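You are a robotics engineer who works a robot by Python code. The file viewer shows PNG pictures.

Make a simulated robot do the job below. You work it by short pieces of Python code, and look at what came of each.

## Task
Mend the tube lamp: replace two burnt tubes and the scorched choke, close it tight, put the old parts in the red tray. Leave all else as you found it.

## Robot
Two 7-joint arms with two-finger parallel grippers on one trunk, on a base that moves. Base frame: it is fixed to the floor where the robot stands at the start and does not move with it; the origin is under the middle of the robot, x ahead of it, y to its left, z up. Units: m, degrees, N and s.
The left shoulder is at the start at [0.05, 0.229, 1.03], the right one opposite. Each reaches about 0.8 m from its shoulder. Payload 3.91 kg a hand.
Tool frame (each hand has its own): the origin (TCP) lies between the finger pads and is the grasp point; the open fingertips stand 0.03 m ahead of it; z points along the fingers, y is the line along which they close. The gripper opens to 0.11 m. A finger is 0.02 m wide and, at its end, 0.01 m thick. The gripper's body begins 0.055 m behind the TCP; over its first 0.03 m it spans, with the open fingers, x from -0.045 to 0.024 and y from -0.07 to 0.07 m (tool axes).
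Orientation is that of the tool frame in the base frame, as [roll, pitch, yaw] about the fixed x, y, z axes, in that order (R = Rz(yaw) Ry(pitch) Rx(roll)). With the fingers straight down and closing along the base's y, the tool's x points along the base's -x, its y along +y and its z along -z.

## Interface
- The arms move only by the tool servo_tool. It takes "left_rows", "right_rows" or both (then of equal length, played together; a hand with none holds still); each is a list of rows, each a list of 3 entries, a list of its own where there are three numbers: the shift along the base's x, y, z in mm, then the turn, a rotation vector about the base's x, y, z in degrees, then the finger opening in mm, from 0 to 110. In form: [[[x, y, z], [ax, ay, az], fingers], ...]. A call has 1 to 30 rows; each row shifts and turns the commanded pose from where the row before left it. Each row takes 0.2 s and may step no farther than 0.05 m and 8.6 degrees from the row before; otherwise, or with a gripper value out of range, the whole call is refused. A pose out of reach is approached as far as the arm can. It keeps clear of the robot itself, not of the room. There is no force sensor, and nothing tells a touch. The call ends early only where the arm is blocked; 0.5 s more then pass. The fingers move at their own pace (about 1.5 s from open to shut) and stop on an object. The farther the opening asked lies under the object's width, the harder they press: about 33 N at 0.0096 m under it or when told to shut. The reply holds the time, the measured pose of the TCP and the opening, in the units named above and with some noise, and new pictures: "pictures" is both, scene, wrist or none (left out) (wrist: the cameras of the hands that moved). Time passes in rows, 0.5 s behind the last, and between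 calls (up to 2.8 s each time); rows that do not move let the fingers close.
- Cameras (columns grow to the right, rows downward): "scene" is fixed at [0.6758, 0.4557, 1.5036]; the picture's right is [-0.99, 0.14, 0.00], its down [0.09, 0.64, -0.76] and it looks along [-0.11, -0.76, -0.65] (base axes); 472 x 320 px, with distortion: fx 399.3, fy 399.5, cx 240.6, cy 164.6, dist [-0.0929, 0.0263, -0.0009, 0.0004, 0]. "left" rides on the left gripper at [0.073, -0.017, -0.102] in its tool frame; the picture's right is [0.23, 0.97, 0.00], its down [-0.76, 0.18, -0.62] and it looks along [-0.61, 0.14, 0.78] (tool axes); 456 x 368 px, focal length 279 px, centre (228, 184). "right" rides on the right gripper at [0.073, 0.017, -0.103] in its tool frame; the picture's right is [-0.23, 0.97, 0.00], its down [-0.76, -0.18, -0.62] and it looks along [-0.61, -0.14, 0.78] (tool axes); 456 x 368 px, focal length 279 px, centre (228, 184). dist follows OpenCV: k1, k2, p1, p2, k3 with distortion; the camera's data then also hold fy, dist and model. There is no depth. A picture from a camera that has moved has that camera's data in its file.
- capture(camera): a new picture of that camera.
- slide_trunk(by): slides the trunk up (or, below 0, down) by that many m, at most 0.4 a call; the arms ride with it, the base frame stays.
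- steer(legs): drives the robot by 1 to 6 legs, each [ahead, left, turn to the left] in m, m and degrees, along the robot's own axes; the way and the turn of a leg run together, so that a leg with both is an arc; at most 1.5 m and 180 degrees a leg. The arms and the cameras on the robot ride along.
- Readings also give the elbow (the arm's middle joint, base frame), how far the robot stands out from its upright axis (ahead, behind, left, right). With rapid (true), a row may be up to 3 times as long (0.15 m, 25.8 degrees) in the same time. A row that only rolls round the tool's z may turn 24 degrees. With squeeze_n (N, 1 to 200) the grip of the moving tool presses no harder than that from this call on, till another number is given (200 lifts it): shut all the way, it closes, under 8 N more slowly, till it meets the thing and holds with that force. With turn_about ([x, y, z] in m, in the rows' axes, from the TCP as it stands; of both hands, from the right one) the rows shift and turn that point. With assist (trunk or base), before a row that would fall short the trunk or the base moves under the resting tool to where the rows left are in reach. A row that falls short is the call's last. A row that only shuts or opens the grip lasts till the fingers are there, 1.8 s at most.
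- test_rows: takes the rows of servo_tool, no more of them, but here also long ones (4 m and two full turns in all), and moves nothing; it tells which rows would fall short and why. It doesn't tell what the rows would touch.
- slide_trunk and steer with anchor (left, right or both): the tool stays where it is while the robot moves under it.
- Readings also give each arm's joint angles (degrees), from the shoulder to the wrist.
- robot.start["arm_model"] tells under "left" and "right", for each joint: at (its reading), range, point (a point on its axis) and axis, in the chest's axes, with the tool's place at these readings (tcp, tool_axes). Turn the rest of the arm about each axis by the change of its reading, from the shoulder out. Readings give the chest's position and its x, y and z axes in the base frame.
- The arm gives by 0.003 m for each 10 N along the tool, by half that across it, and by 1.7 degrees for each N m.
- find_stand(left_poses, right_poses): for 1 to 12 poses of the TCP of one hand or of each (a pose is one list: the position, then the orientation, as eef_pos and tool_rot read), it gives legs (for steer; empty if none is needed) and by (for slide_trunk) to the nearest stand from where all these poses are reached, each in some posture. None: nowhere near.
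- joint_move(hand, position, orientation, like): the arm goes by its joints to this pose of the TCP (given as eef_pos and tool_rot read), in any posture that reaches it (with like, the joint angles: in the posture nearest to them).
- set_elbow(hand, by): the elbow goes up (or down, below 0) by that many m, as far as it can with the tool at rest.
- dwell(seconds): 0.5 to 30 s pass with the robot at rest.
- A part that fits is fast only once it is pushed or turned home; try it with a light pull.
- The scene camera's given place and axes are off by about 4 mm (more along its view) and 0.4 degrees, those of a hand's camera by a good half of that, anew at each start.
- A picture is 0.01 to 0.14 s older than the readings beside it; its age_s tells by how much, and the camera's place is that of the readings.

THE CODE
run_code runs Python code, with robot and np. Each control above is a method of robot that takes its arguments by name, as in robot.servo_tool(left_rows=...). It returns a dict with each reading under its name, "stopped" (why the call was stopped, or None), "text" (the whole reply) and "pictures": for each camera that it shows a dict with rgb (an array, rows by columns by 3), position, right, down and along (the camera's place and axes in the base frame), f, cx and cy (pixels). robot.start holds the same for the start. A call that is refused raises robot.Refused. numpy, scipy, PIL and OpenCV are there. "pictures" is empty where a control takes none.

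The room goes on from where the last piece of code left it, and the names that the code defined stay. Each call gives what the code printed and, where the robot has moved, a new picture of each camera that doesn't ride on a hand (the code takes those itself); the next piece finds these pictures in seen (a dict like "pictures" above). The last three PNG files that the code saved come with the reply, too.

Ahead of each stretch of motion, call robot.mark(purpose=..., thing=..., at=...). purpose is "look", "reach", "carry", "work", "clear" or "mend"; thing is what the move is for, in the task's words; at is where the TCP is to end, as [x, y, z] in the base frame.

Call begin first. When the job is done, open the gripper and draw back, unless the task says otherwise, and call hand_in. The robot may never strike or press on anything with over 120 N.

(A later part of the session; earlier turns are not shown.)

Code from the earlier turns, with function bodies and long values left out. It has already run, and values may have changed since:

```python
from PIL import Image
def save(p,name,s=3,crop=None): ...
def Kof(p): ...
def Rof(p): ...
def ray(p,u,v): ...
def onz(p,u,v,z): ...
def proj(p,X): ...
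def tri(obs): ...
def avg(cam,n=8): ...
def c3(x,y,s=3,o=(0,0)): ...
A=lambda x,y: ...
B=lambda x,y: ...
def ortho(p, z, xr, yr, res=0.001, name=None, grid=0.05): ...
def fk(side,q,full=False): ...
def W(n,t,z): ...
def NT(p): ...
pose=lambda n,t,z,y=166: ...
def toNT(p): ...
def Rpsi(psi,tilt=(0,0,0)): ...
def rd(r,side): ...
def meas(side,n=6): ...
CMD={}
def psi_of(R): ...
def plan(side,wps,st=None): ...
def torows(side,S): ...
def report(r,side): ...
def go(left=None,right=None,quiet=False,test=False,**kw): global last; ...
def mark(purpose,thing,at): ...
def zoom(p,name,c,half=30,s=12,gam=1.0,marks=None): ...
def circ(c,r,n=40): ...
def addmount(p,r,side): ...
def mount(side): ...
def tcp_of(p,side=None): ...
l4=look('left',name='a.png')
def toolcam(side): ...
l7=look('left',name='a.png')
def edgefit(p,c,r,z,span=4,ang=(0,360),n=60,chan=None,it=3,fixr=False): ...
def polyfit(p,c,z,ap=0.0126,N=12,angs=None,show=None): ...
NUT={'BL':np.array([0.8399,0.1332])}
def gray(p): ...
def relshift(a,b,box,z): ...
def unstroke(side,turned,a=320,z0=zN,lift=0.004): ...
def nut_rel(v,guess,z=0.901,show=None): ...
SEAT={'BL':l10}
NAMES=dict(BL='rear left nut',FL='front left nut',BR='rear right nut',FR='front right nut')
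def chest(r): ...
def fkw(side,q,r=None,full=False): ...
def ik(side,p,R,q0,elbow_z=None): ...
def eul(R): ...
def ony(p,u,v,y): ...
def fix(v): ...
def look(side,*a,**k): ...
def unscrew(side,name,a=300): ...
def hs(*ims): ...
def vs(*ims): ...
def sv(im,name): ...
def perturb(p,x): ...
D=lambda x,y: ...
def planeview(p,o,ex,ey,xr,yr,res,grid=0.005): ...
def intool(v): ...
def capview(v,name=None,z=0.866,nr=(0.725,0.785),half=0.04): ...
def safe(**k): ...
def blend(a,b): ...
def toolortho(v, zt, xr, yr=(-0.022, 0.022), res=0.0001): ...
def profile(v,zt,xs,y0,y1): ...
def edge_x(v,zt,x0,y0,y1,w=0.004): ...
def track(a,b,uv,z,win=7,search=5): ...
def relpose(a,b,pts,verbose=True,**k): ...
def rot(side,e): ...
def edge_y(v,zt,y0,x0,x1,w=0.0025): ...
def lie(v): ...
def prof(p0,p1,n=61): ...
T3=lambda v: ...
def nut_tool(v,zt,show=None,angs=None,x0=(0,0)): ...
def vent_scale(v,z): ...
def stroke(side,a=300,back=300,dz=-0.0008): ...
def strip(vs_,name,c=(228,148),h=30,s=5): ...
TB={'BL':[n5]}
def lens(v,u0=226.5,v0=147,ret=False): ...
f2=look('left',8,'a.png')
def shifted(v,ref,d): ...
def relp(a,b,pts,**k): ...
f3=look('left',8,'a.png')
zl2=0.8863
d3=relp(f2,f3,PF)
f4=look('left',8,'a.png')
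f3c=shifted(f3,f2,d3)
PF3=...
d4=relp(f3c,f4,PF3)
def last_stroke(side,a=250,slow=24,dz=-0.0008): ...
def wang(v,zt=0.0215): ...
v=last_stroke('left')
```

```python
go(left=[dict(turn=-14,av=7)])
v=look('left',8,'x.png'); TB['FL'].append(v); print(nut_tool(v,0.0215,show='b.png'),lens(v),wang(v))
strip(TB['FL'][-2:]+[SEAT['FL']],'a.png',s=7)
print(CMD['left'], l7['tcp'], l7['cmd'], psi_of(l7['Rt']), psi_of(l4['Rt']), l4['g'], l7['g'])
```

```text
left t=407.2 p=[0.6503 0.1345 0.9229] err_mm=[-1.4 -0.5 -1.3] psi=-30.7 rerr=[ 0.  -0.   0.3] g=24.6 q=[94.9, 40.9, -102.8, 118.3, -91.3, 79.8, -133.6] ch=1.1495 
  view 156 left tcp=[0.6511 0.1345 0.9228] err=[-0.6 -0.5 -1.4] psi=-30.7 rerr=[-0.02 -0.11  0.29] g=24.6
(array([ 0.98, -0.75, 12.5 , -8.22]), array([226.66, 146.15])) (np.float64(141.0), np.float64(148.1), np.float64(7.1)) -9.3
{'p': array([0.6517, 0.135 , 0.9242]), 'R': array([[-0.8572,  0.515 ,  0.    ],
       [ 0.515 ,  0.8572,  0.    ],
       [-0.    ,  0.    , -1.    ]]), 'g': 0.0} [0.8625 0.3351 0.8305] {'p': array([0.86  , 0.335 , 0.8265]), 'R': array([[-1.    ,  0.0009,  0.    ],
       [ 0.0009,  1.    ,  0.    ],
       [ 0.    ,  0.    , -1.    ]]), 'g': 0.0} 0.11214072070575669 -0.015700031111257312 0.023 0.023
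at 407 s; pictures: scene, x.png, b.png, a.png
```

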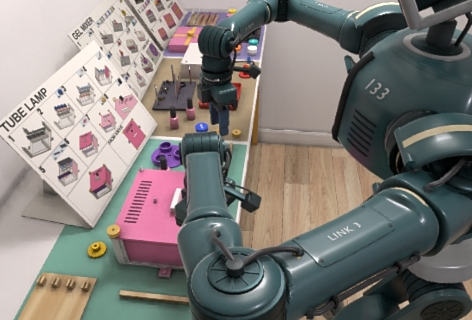

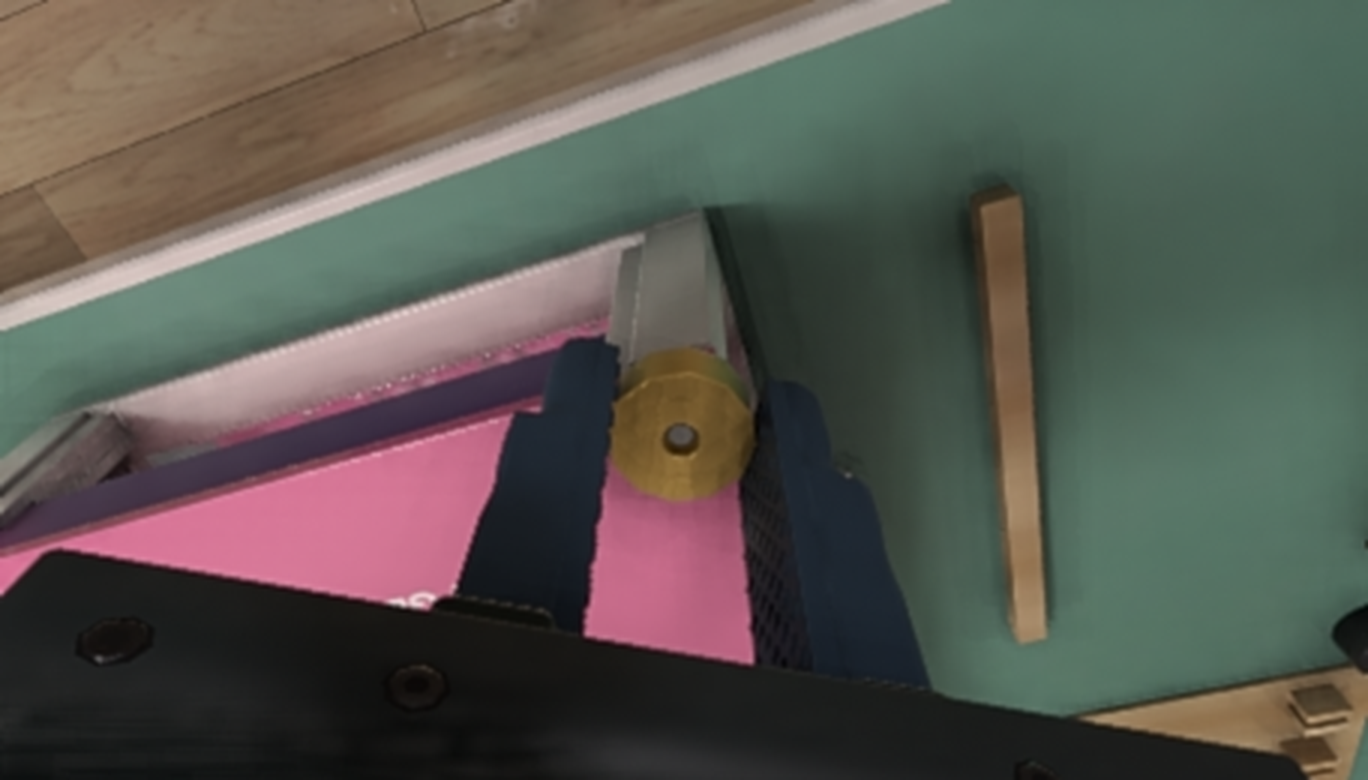

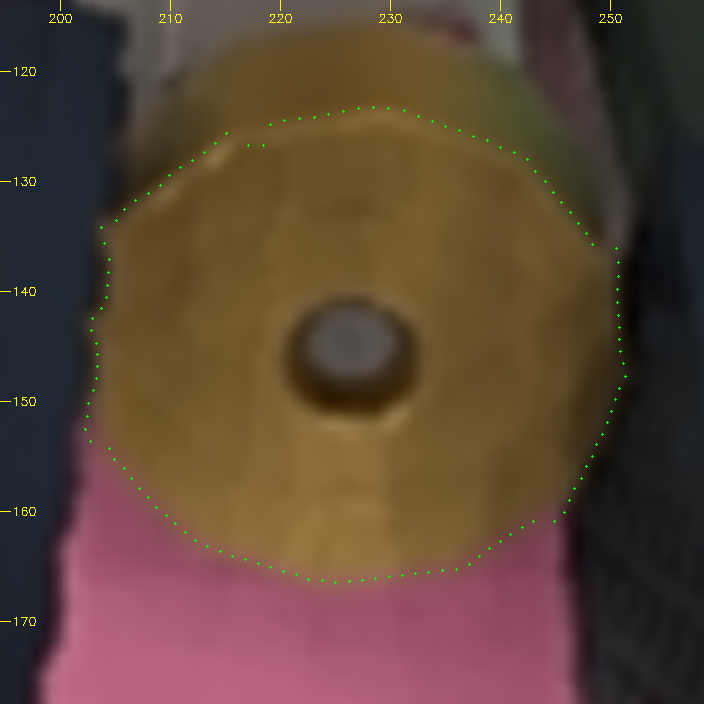

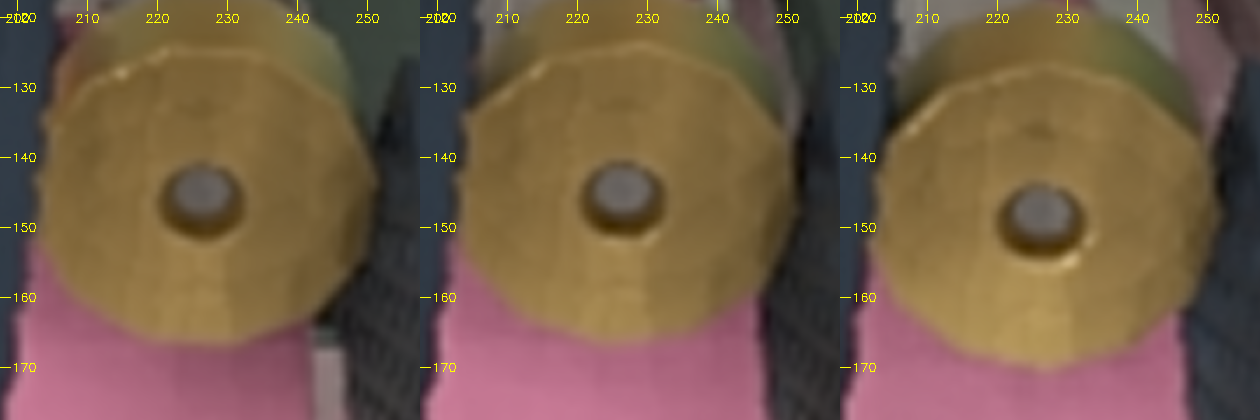

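```python
w1=[dict(g=35,gnow=1),dict(d=(0,0,0.028),turn=4,v=0.015)]
w2=[dict(p=(0.845,0.318,0.945),turn=25,g=38,v=0.036,soft=1),dict(p=(0.8625,0.335,0.865),turn=2,v=0.028)]
safe(left=w1+w2)
wr=[dict(p=(0.652,-0.322,0.945),R=Rpsi(2),g=38,v=0.032,soft=1),dict(p=(0.6495,-0.3352,0.885),R=Rpsi(-7),v=0.03,soft=1),dict(p=(0.6495,-0.3352,0.857),v=0.015)]
safe(right=wr)
mark('clear',NAMES['FL'],(0.8625,0.335,0.865)); go(left=w1+w2)
k0=look('left',8,'c.png')
mark('reach',NAMES['FR'],(0.6495,-0.3352,0.834)); go(right=wr)
g0=look('right',8,'a.png')
for zt in (0.043,0.044,0.045): print(zt,nut_tool(g0,zt,show='b.png'))
```

```text
14 rows; every row is in reach
10 rows; every row is in reach
left t=410.7 p=[0.8616 0.3339 0.8637] err_mm=[-0.9 -1.1 -1.3] psi=0.1 rerr=[0.1 0.  0.1] g=37.4 q=[84.2, 37.0, -100.1, 54.0, -85.7, 76.2, -162.9] ch=1.1521 
  view 157 left tcp=[0.8624 0.3348 0.8623] err=[-0.1 -0.2 -2.7] psi=0.2 rerr=[ 0.01 -0.12  0.18] g=37.4
right t=413.1 p=[ 0.651  -0.3343  0.8561] err_mm=[ 1.5  0.9 -0.9] psi=-6.7 rerr=[-0.   0.   0.3] g=38.7 q=[77.0, 72.8, -95.3, 114.5, -101.1, 75.7, -129.9] ch=1.1521 
  view 158 right tcp=[ 0.6508 -0.3338  0.8575] err=[1.3 1.4 0.5] psi=-6.7 rerr=[0.05 0.   0.25] g=38.7
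0.043 (array([ 1.51, -0.08, 12.64, -0.56]), array([228.88, 132.68]))
0.044 (array([ 0.99, -0.21, 12.73, -0.55]), array([228.87, 132.68]))
0.045 (array([ 0.47, -0.32, 12.82, -0.59]), array([228.87, 132.68]))
at 413 s; pictures: scene, c.png, a.png, b.png
```

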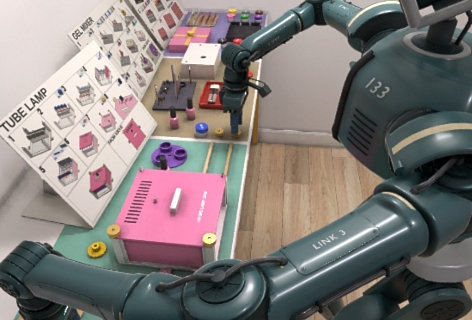

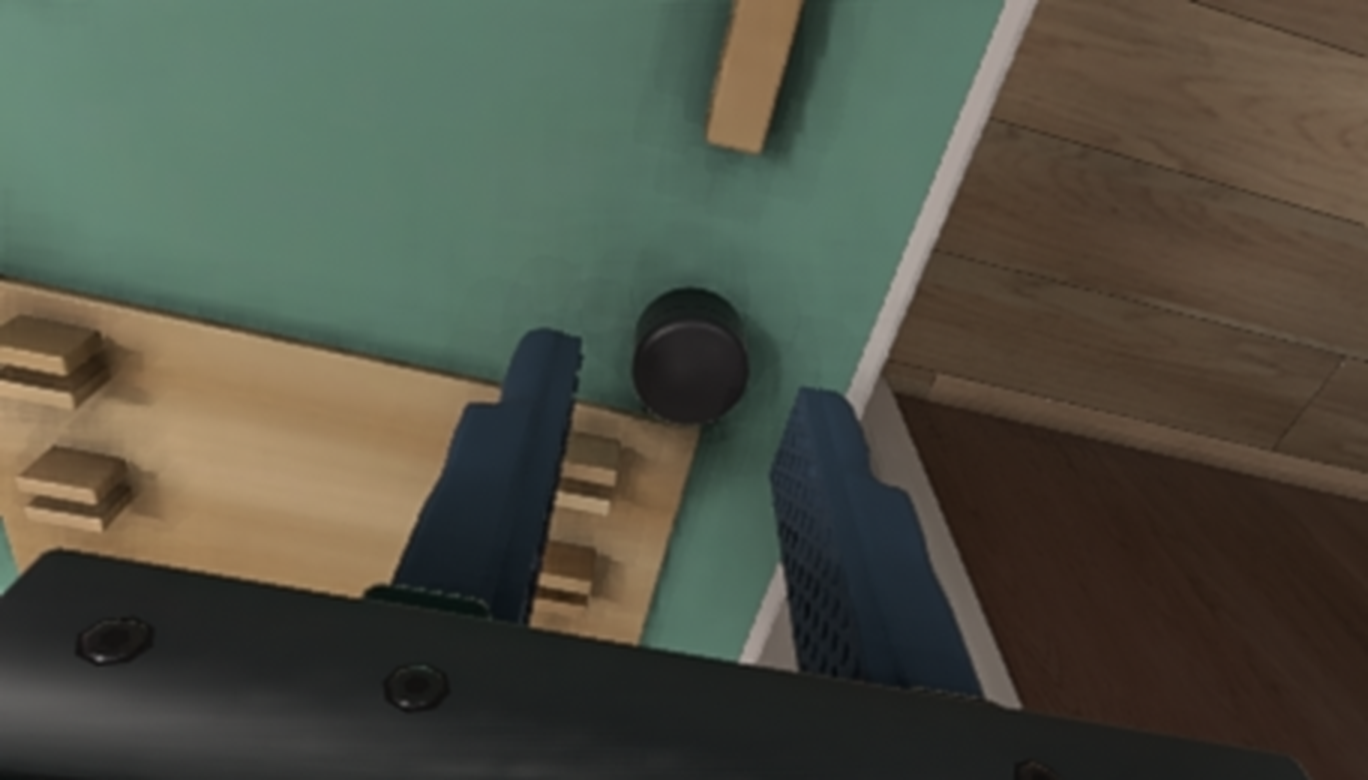

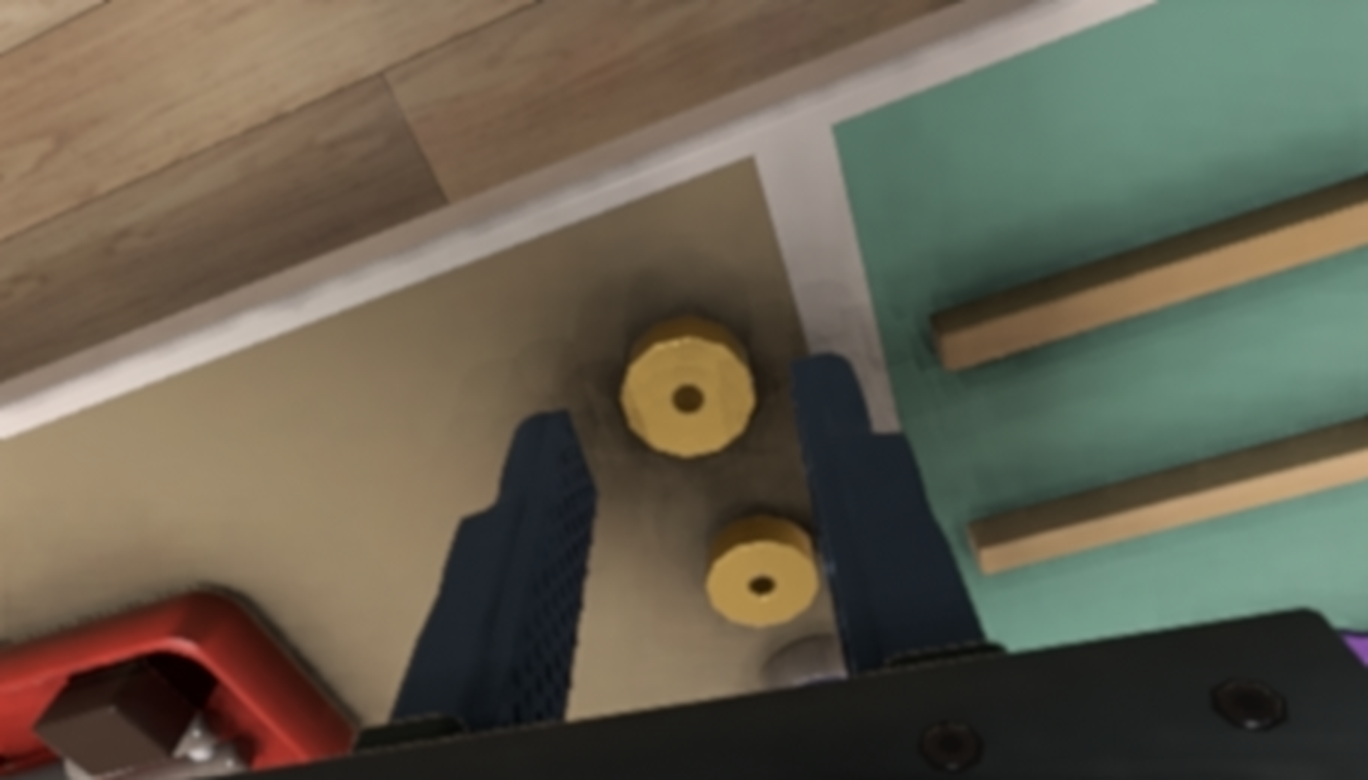

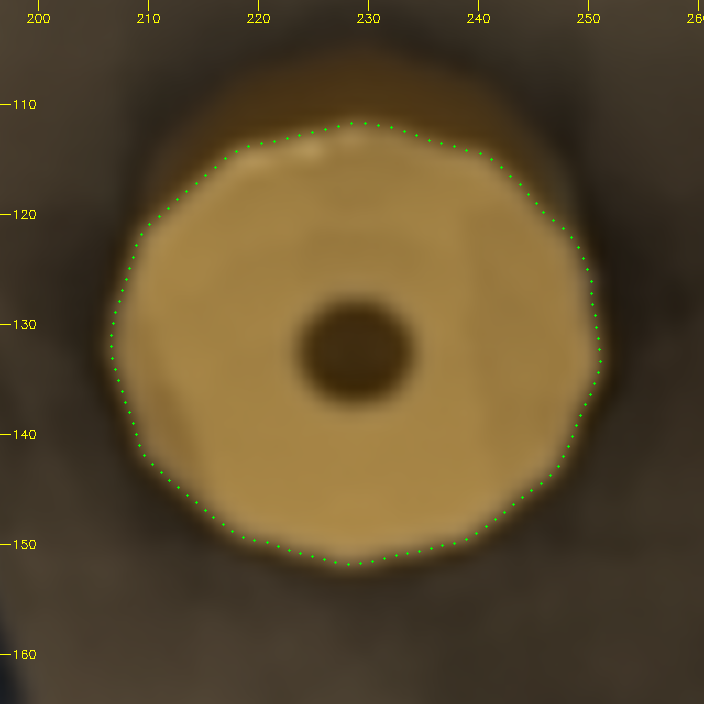

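```python
go(right=[dict(p=(0.6493,-0.3353,0.8340),turn=-0.4,g=33,v=0.012),dict(n=1),dict(g=0,gnow=1),dict(n=1)])
g1=look('right',6,'x.png'); e=nut_tool(g1,0.0215); print(e)
assert 0.0225<g1['g']<0.0262 and abs(e[0][0])<2
mark('carry',NAMES['FR'],(0.650,-0.0563,0.927))
w=[dict(d=(0,0,0.015),n=1),dict(p=(0.649,-0.29,0.95),turn=16,v=0.037,soft=1),dict(p=(0.6488,-0.0568,0.970),turn=46.4,v=0.032)]
safe(right=w); go(right=w)
g2=look('right',8,'a.png'); print(nut_tool(g2,0.0215)); print(polyfit(g2,g2['tcp'],g2['tcp'][2]-0.0215))
o1=ortho(g2,0.887,(0.635,0.665),(-0.071,-0.041),0.00005,None,0.005); o2=ortho(g2,0.899,(0.635,0.665),(-0.071,-0.041),0.00005,None,0.005)
Image.fromarray(hs(o1,o2)).save('b.png'); ortho(g2,0.887,(0.63,0.86),(-0.08,0.16),0.0003,'c.png',0.01);
```

```text
right t=414.6 p=[ 0.6495 -0.3341  0.8328] err_mm=[ 0.2  1.2 -1.2] psi=-7.3 rerr=[-0.1  0.1  0.1] g=24.1 q=[74.3, 71.7, -96.4, 112.9, -103.3, 72.6, -129.2] ch=1.1521 
  view 159 right tcp=[ 0.6483 -0.3339  0.8342] err=[-1.   1.4  0.2] psi=-7.3 rerr=[-0.04  0.18  0.13] g=24.1
(array([-0.17, -0.16, 12.76,  1.1 ]), array([229.55, 155.1 ]))
12 rows; every row is in reach
right t=417.5 p=[ 0.6498 -0.0559  0.9694] err_mm=[ 1.   0.9 -0.6] psi=55.0 rerr=[-0.   0.1 -0. ] g=24.1 q=[91.7, 27.2, -90.0, 112.1, -88.2, 90.2, -150.1] ch=1.1499 
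  view 160 right tcp=[ 0.6495 -0.0564  0.971 ] err=[0.7 0.4 1. ] psi=54.9 rerr=[-0.07  0.2  -0.08] g=24.1
(array([ 0.11, -0.11, 12.6 ,  1.01]), array([229.53, 154.63]))
(array([ 0.6495, -0.0565,  0.9495]), np.float64(0.01257370188946153), np.float64(-4.459026268918148))
at 417 s; pictures: scene, a.png, b.png, c.png
```

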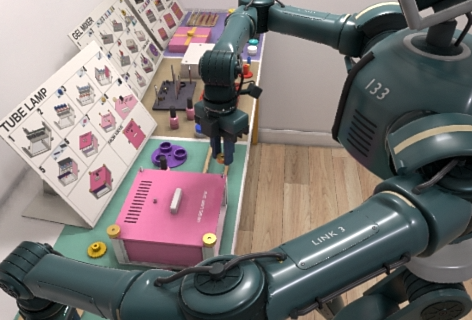

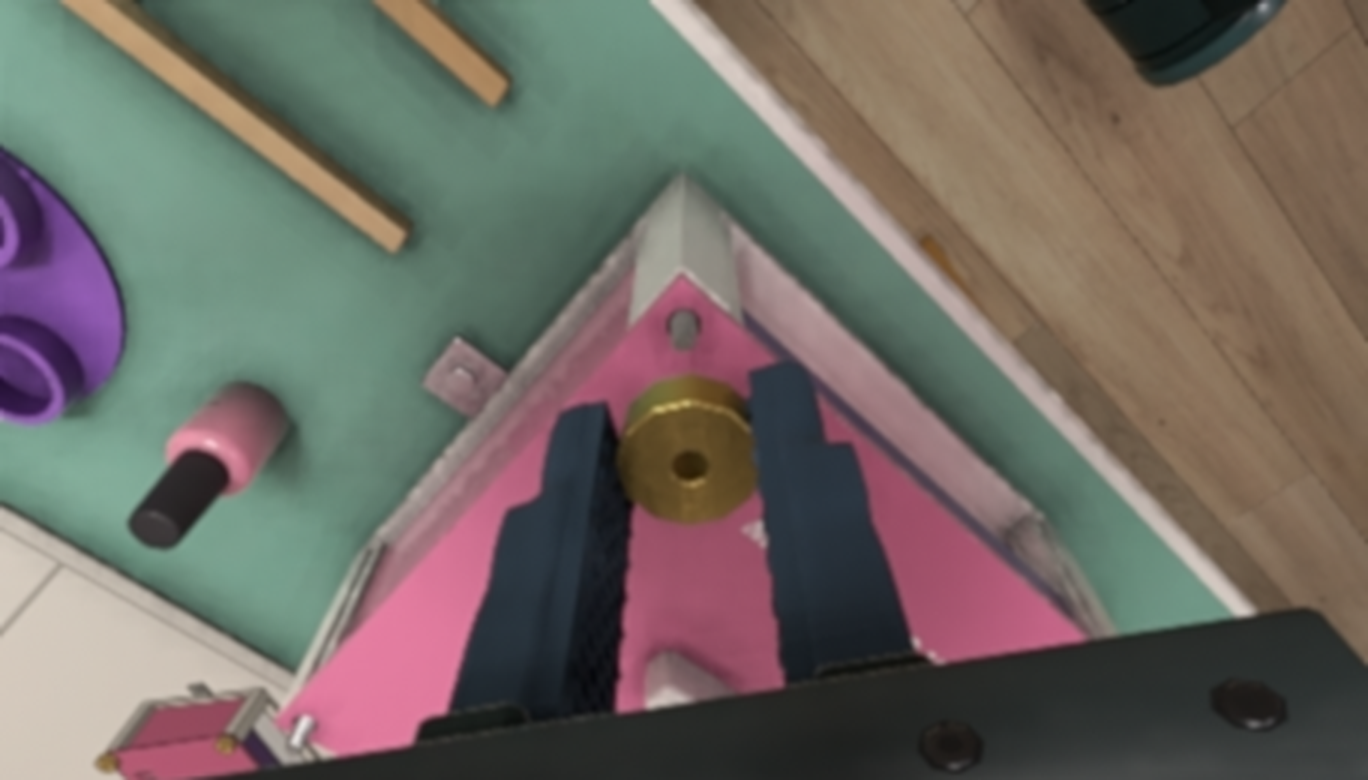

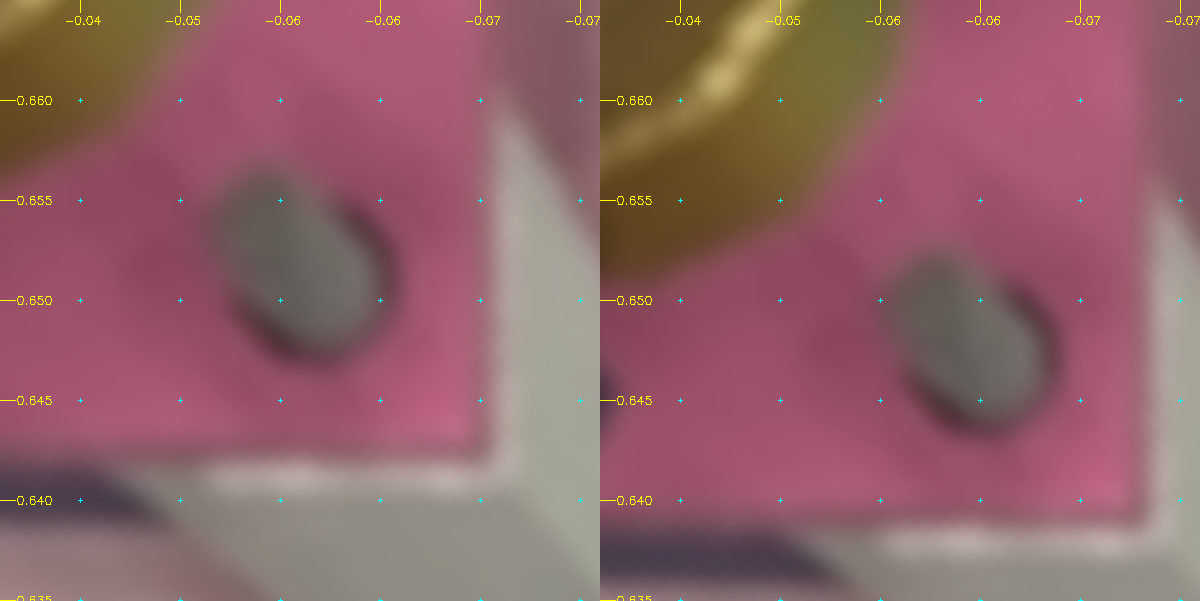

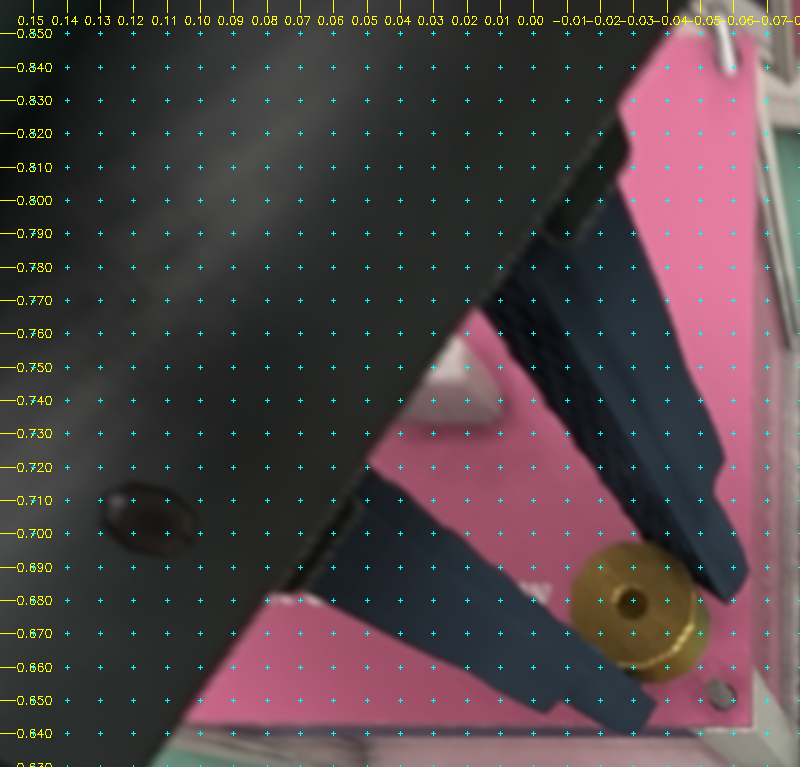

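```python
go(right=[dict(p=(0.6491,-0.0577,0.9375),v=0.012)])
g3=look('right',8,'a.png')
PG=[(505,95,0.809),(402,242,0.809),(458,342,0.802),(425,383,0.802),(463,376,0.805),(683,176,0.80),(683,275,0.887),(155,525,0.875),(1030,520,0.807),(382,535,0.807),(735,228,0.807),(640,228,0.807),(60,385,0.815)]
d3=relp(g2,g3,PG)
o1=ortho(g3,0.887,(0.635,0.665),(-0.071,-0.041),0.00005,'b.png',0.005)
```

```text
right t=418.4 p=[ 0.65   -0.0564  0.9379] err_mm=[0.9 1.3 0.4] psi=54.8 rerr=[ 0.   0.2 -0.2] g=24.1 q=[88.4, 27.4, -92.6, 112.1, -92.4, 87.5, -150.1] ch=1.1499 
  view 161 right tcp=[ 0.649  -0.0568  0.9368] err=[-0.1  0.9 -0.7] psi=54.9 rerr=[ 0.01  0.18 -0.12] g=24.1
  rel n 8 / 13 rms 0.27 d mm [ -0.36  -2.13 -32.52]
at 418 s; pictures: scene, a.png, b.png
```

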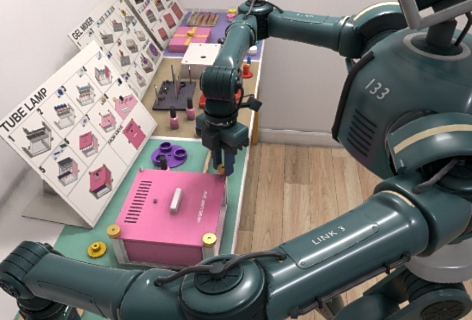

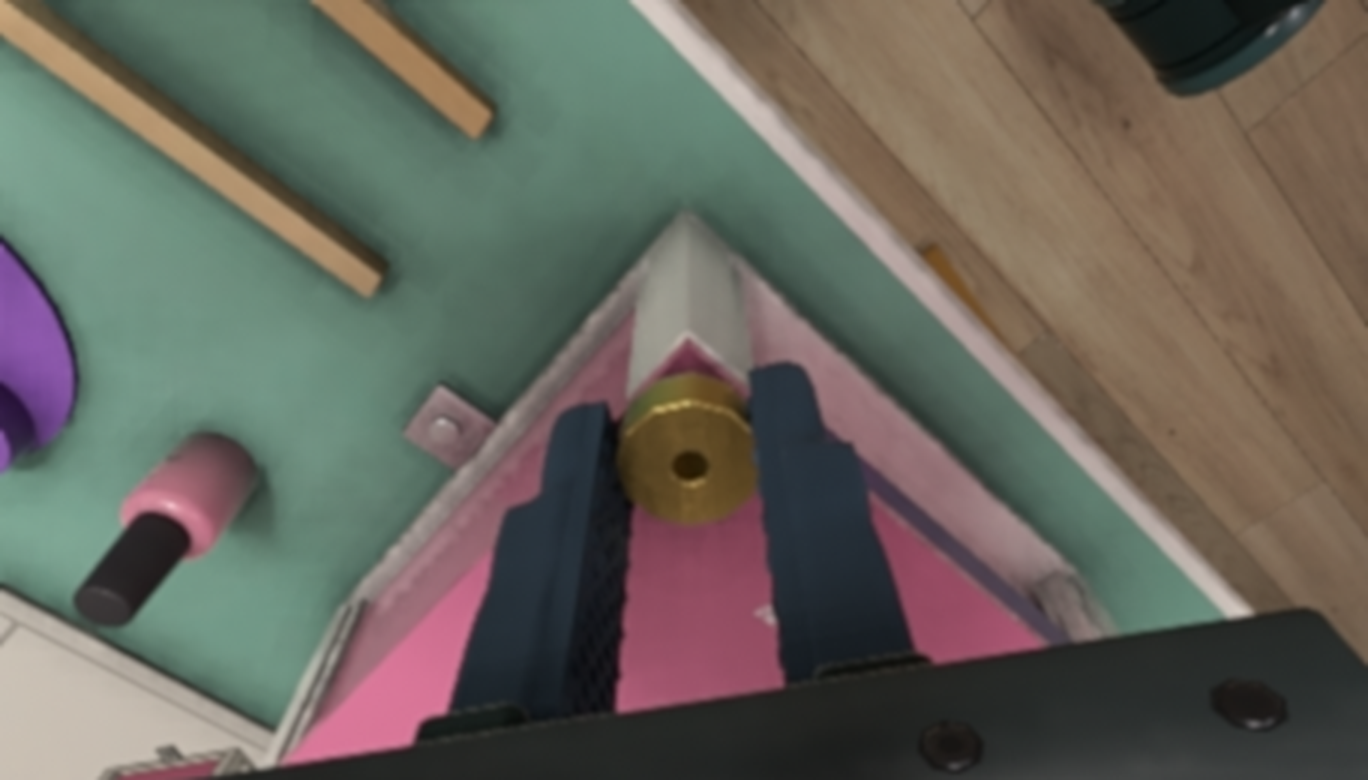

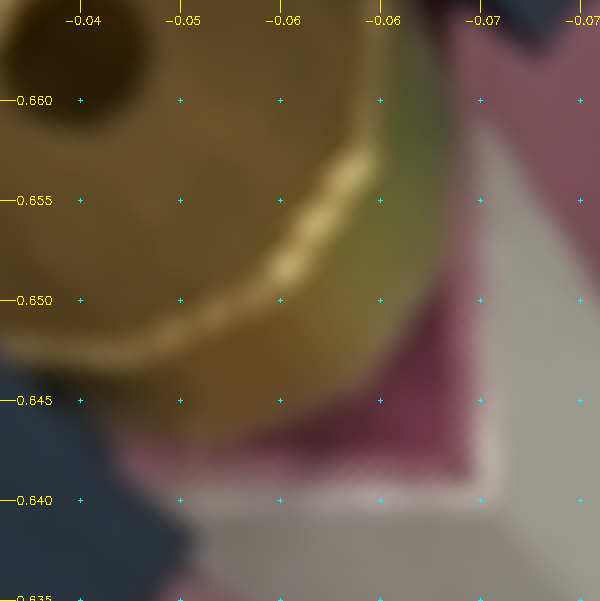

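```python
go(right=[dict(p=(0.6494,-0.0573,0.9355),n=1),dict(p=(0.6494,-0.0573,0.9250),n=3)])
g4=look('right',8,'a.png')
PG3=[(490,125,0.809),(378,287,0.809),(443,387,0.802),(407,430,0.802),(447,428,0.805),(688,214,0.80),(105,600,0.875),(1060,580,0.807),(362,595,0.807),(740,262,0.807),(645,262,0.807)]
d4=relp(g3,g4,PG3); print(nut_tool(g4,0.0215))
strip([g3,g4],'b.png',(229,154),s=8)
```

```text
right t=419.3 p=[ 0.6502 -0.0565  0.9278] err_mm=[0.8 0.8 2.8] psi=54.9 rerr=[ 0.1  0.2 -0.1] g=23.3 q=[87.4, 27.3, -93.3, 111.9, -93.7, 86.6, -150.2] ch=1.1492 
  view 162 right tcp=[ 0.65   -0.0564  0.9284] err=[0.6 0.9 3.4] psi=54.9 rerr=[ 0.15  0.11 -0.12] g=23.3
  rel n 10 / 11 rms 0.25 d mm [-0.23  0.27 -9.36]
(array([-0.13, -0.15, 12.6 ,  8.08]), array([229.55, 155.06]))
at 419 s; pictures: scene, a.png, b.png
```

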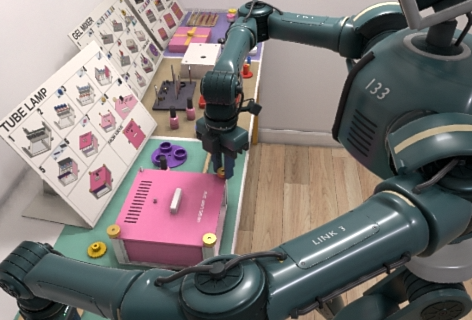

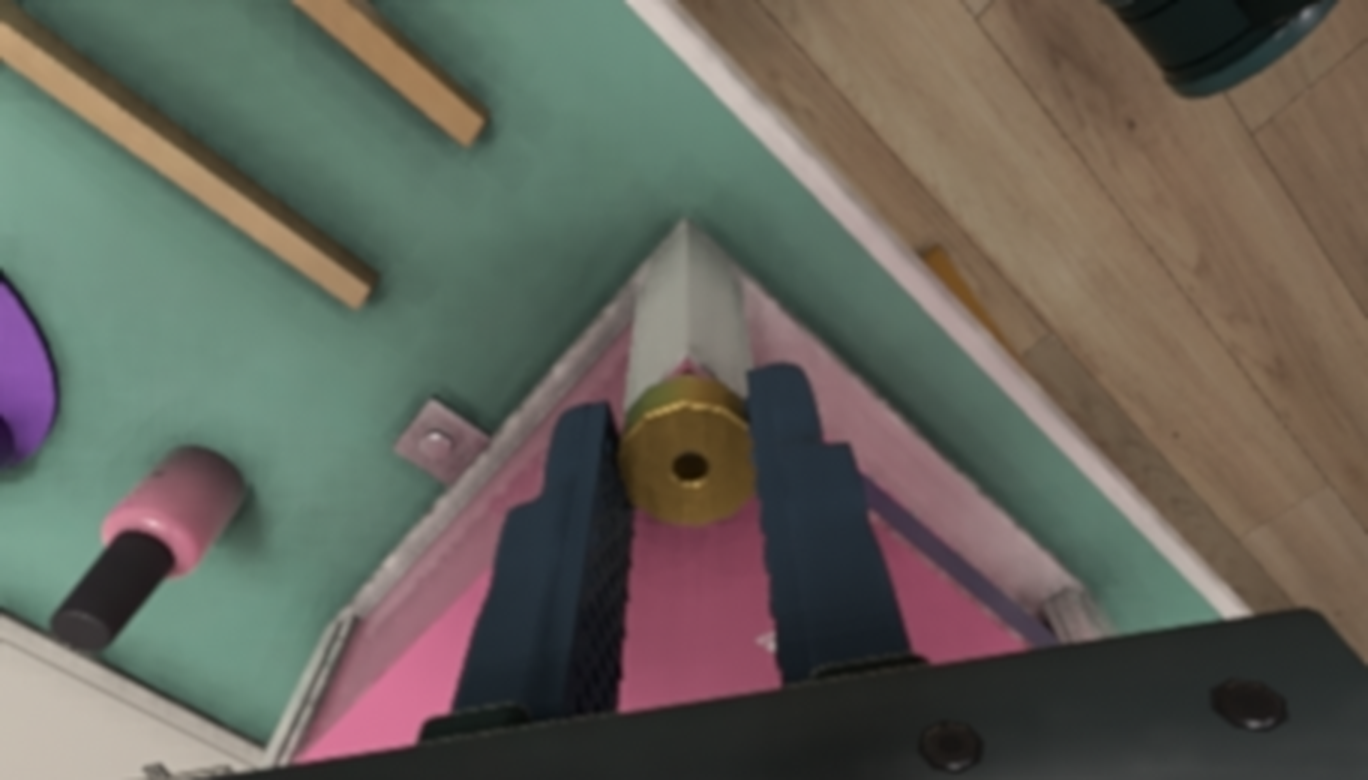

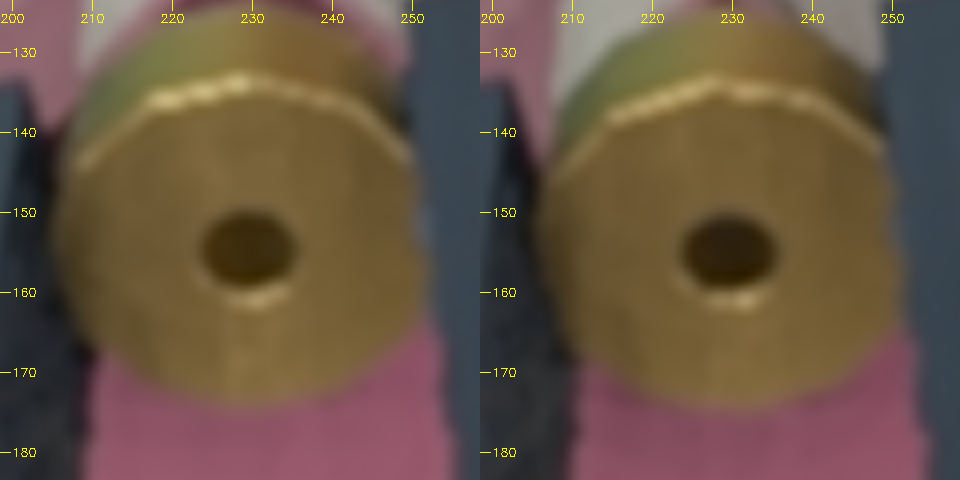

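```python
mark('work',NAMES['FR'],(0.650,-0.0565,0.922))
go(right=[dict(turn=-8),dict(turn=-292,av=23.5)])
v=look('right',8,'x.png'); TB['FR']=[v]; print(nut_tool(v,0.0215),lens(v,229.5,155),wang(v))
strip([g4]+TB['FR']+[SEAT['FR']],'a.png',(229,154),s=6); save(v,'b.png',3,(0,0,456,260)); strip([g4]+TB['FR']+[SEAT['FR']],'c.png',(229,155),10,14)
print(relp(SEAT['FR'],v,[(305,105,0.805),(258,50,0.802),(362,68,0.802),(722,245,0.80),(628,255,0.807),(618,368,0.884),(50,690,0.887),(235,700,0.909)]))
```

```text
right t=422.5 p=[ 0.6512 -0.0568  0.9273] err_mm=[1.8 0.5 2.3] psi=114.9 rerr=[-0.4 -0.1 -0.1] g=23.3 q=[79.1, 26.9, -84.3, 111.7, -98.9, 94.5, 149.0] ch=1.1495 
  view 163 right tcp=[ 0.6507 -0.0553  0.9273] err=[1.3 2.  2.3] psi=114.9 rerr=[-0.37 -0.05 -0.09] g=23.3
(array([-0.77, -0.2 , 12.07,  9.09]), array([229.73, 156.04])) (np.float64(150.0), np.float64(155.0), np.float64(5.0)) 3.8
  rel n 8 / 8 rms 0.61 d mm [-0.21  1.01  5.76]
[-0.0002  0.001   0.0058]
at 423 s; pictures: scene, a.png, b.png, c.png
```

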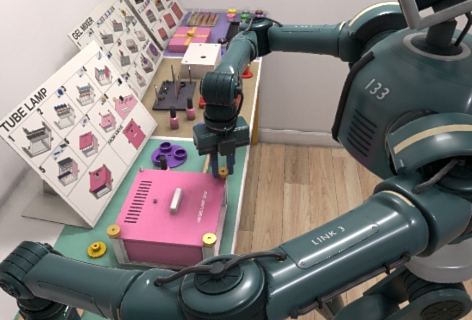

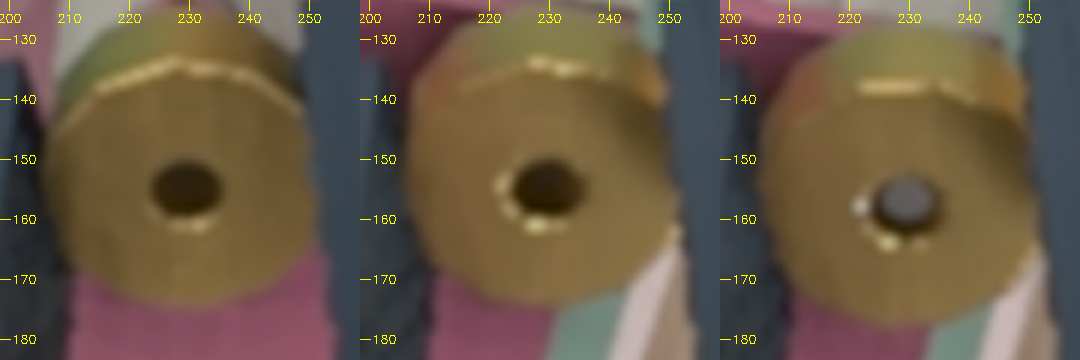

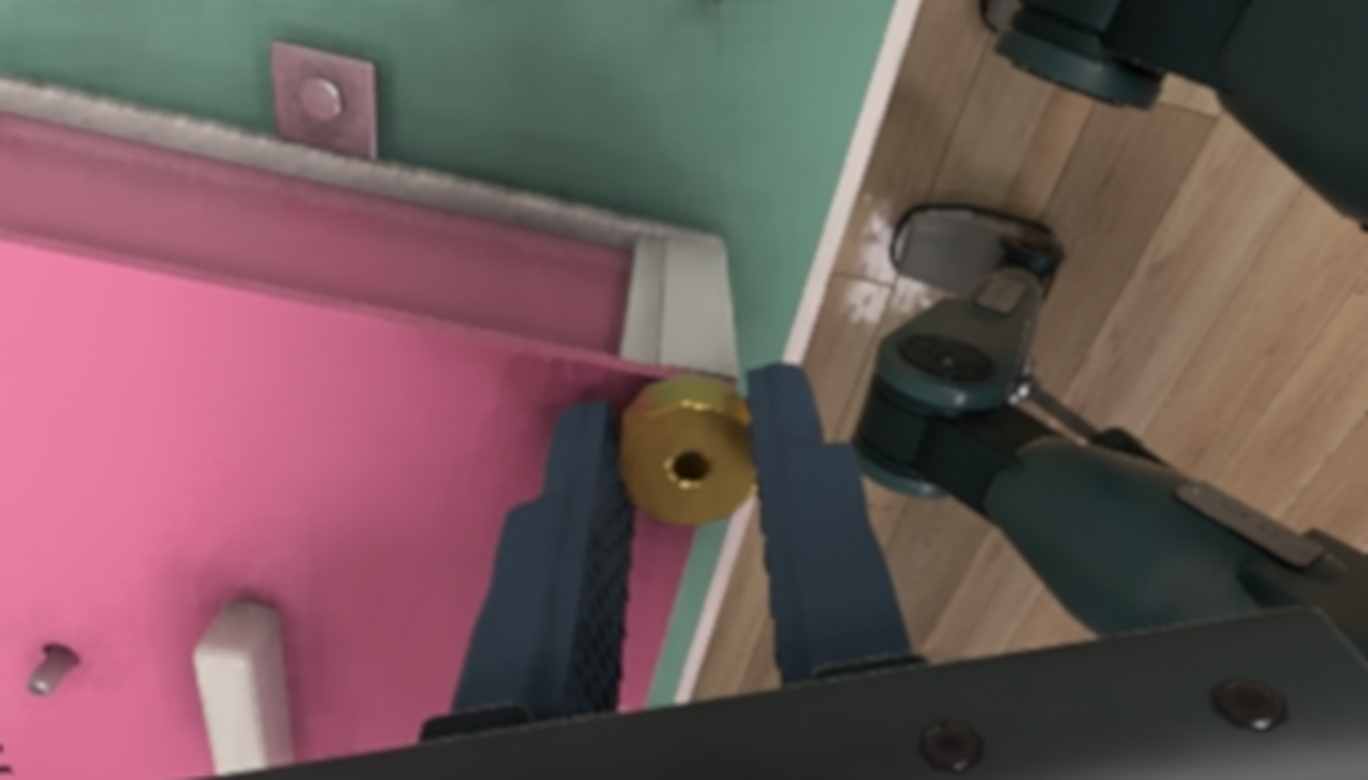

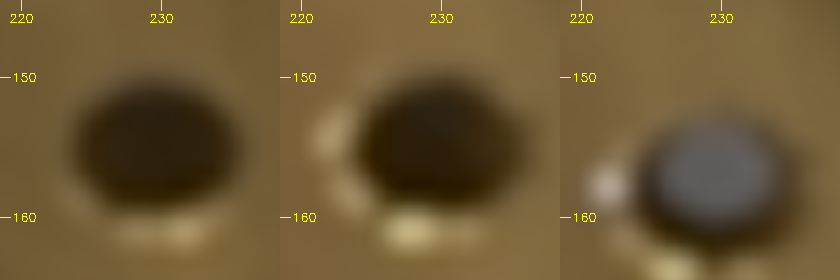

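```python
for dz in (0.0,-0.0006):
    v=stroke('right',dz=dz); TB['FR'].append(v); print(nut_tool(v,0.0215),lens(v,229.5,155),wang(v))
strip(TB['FR']+[SEAT['FR']],'a.png',(229,154),s=6); strip([g4]+TB['FR']+[SEAT['FR']],'c.png',(229,155),10,14)
```

```text
right t=430.0 p=[ 0.6513 -0.0572  0.9254] err_mm=[1.9 0.1 0.4] psi=114.9 rerr=[-0.1 -0.  -0.1] g=24.7 q=[79.3, 27.1, -84.8, 111.8, -98.8, 93.8, 149.1] ch=1.1484 
  view 164 right tcp=[ 0.6509 -0.0546  0.9252] err=[1.5 2.7 0.2] psi=114.8 rerr=[-0.01  0.03 -0.2 ] g=24.7
(array([-0.76, -0.26, 12.55,  4.63]), array([229.61, 156.  ])) (np.float64(150.8), np.float64(155.6), np.float64(4.8)) 1.0
right t=436.9 p=[ 0.6514 -0.0579  0.924 ] err_mm=[ 2.  -0.6 -0.4] psi=114.7 rerr=[-0.3 -0.  -0.3] g=24.7 q=[78.8, 27.0, -84.9, 111.7, -99.4, 93.9, 149.3] ch=1.1517 
  view 165 right tcp=[ 0.6498 -0.0563  0.9232] err=[ 0.4  1.  -1.2] psi=114.6 rerr=[-0.23 -0.08 -0.42] g=24.7
(array([-1.1 , -0.31, 12.61,  6.9 ]), array([229.64, 156.52])) (np.float64(151.2), np.float64(157.1), np.float64(5.9)) 1.6
at 437 s; pictures: scene, x.png, a.png, c.png
```

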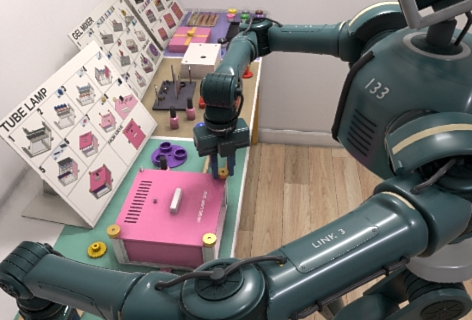

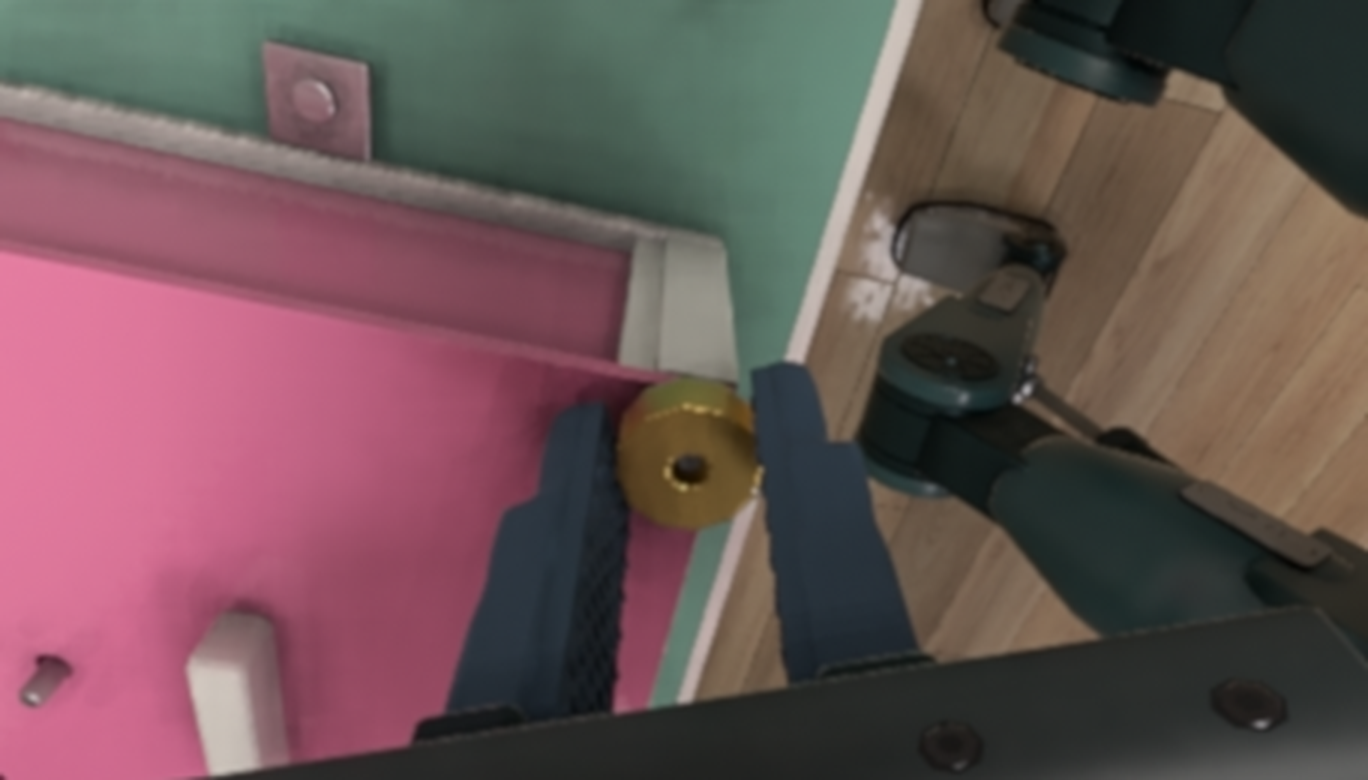

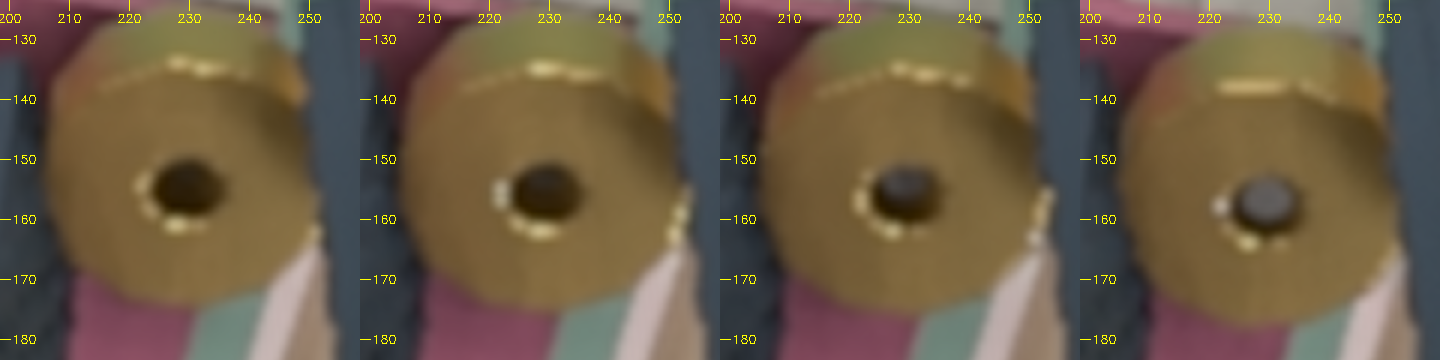

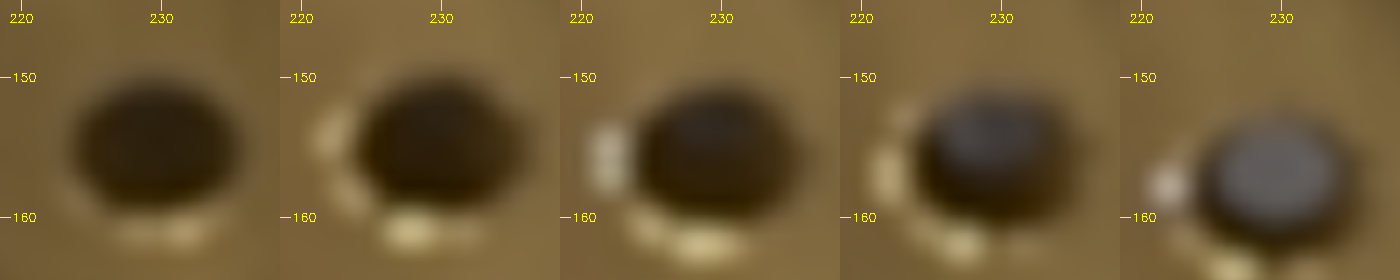

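```python
v=stroke('right',dz=-0.0006); TB['FR'].append(v); print(nut_tool(v,0.0215),lens(v,229.5,155),wang(v))
v=last_stroke('right',dz=-0.0007); TB['FR'].append(v); print(nut_tool(v,0.0215,show='b.png'),lens(v,229.5,155),wang(v))
strip(TB['FR'][-3:]+[SEAT['FR']],'a.png',(229,154),s=6); strip(TB['FR']+[SEAT['FR']],'c.png',(229,155),10,12)
```

```text
right t=444.0 p=[ 0.6514 -0.0581  0.9235] err_mm=[ 2.  -0.8 -0.3] psi=114.6 rerr=[-0.5 -0.2 -0.4] g=23.2 q=[79.0, 26.9, -84.9, 111.7, -99.3, 94.0, 149.4] ch=1.1497 
  view 166 right tcp=[ 0.6507 -0.0552  0.923 ] err=[ 1.3  2.1 -0.8] psi=114.6 rerr=[-0.27 -0.12 -0.37] g=23.2
(array([-1.61, -0.3 , 12.25,  9.11]), array([229.88, 157.26])) (np.float64(151.2), np.float64(158.3), np.float64(7.1)) 3.5
right t=451.3 p=[ 0.6507 -0.0567  0.9216] err_mm=[ 1.3  0.6 -1.5] psi=141.1 rerr=[-0.1  0.1  0.1] g=24.8 q=[80.4, 27.0, -86.1, 111.8, -98.2, 92.8, 123.1] ch=1.1474 
  view 167 right tcp=[ 0.6504 -0.0546  0.9226] err=[ 1.   2.7 -0.5] psi=141.1 rerr=[-0.17 -0.02  0.06] g=24.8
(array([ 0.39, -0.17, 12.33, 14.96]), array([229.27, 154.05])) (np.float64(148.6), np.float64(156.9), np.float64(8.3)) 6.3
at 451 s; pictures: scene, b.png, a.png, c.png
```

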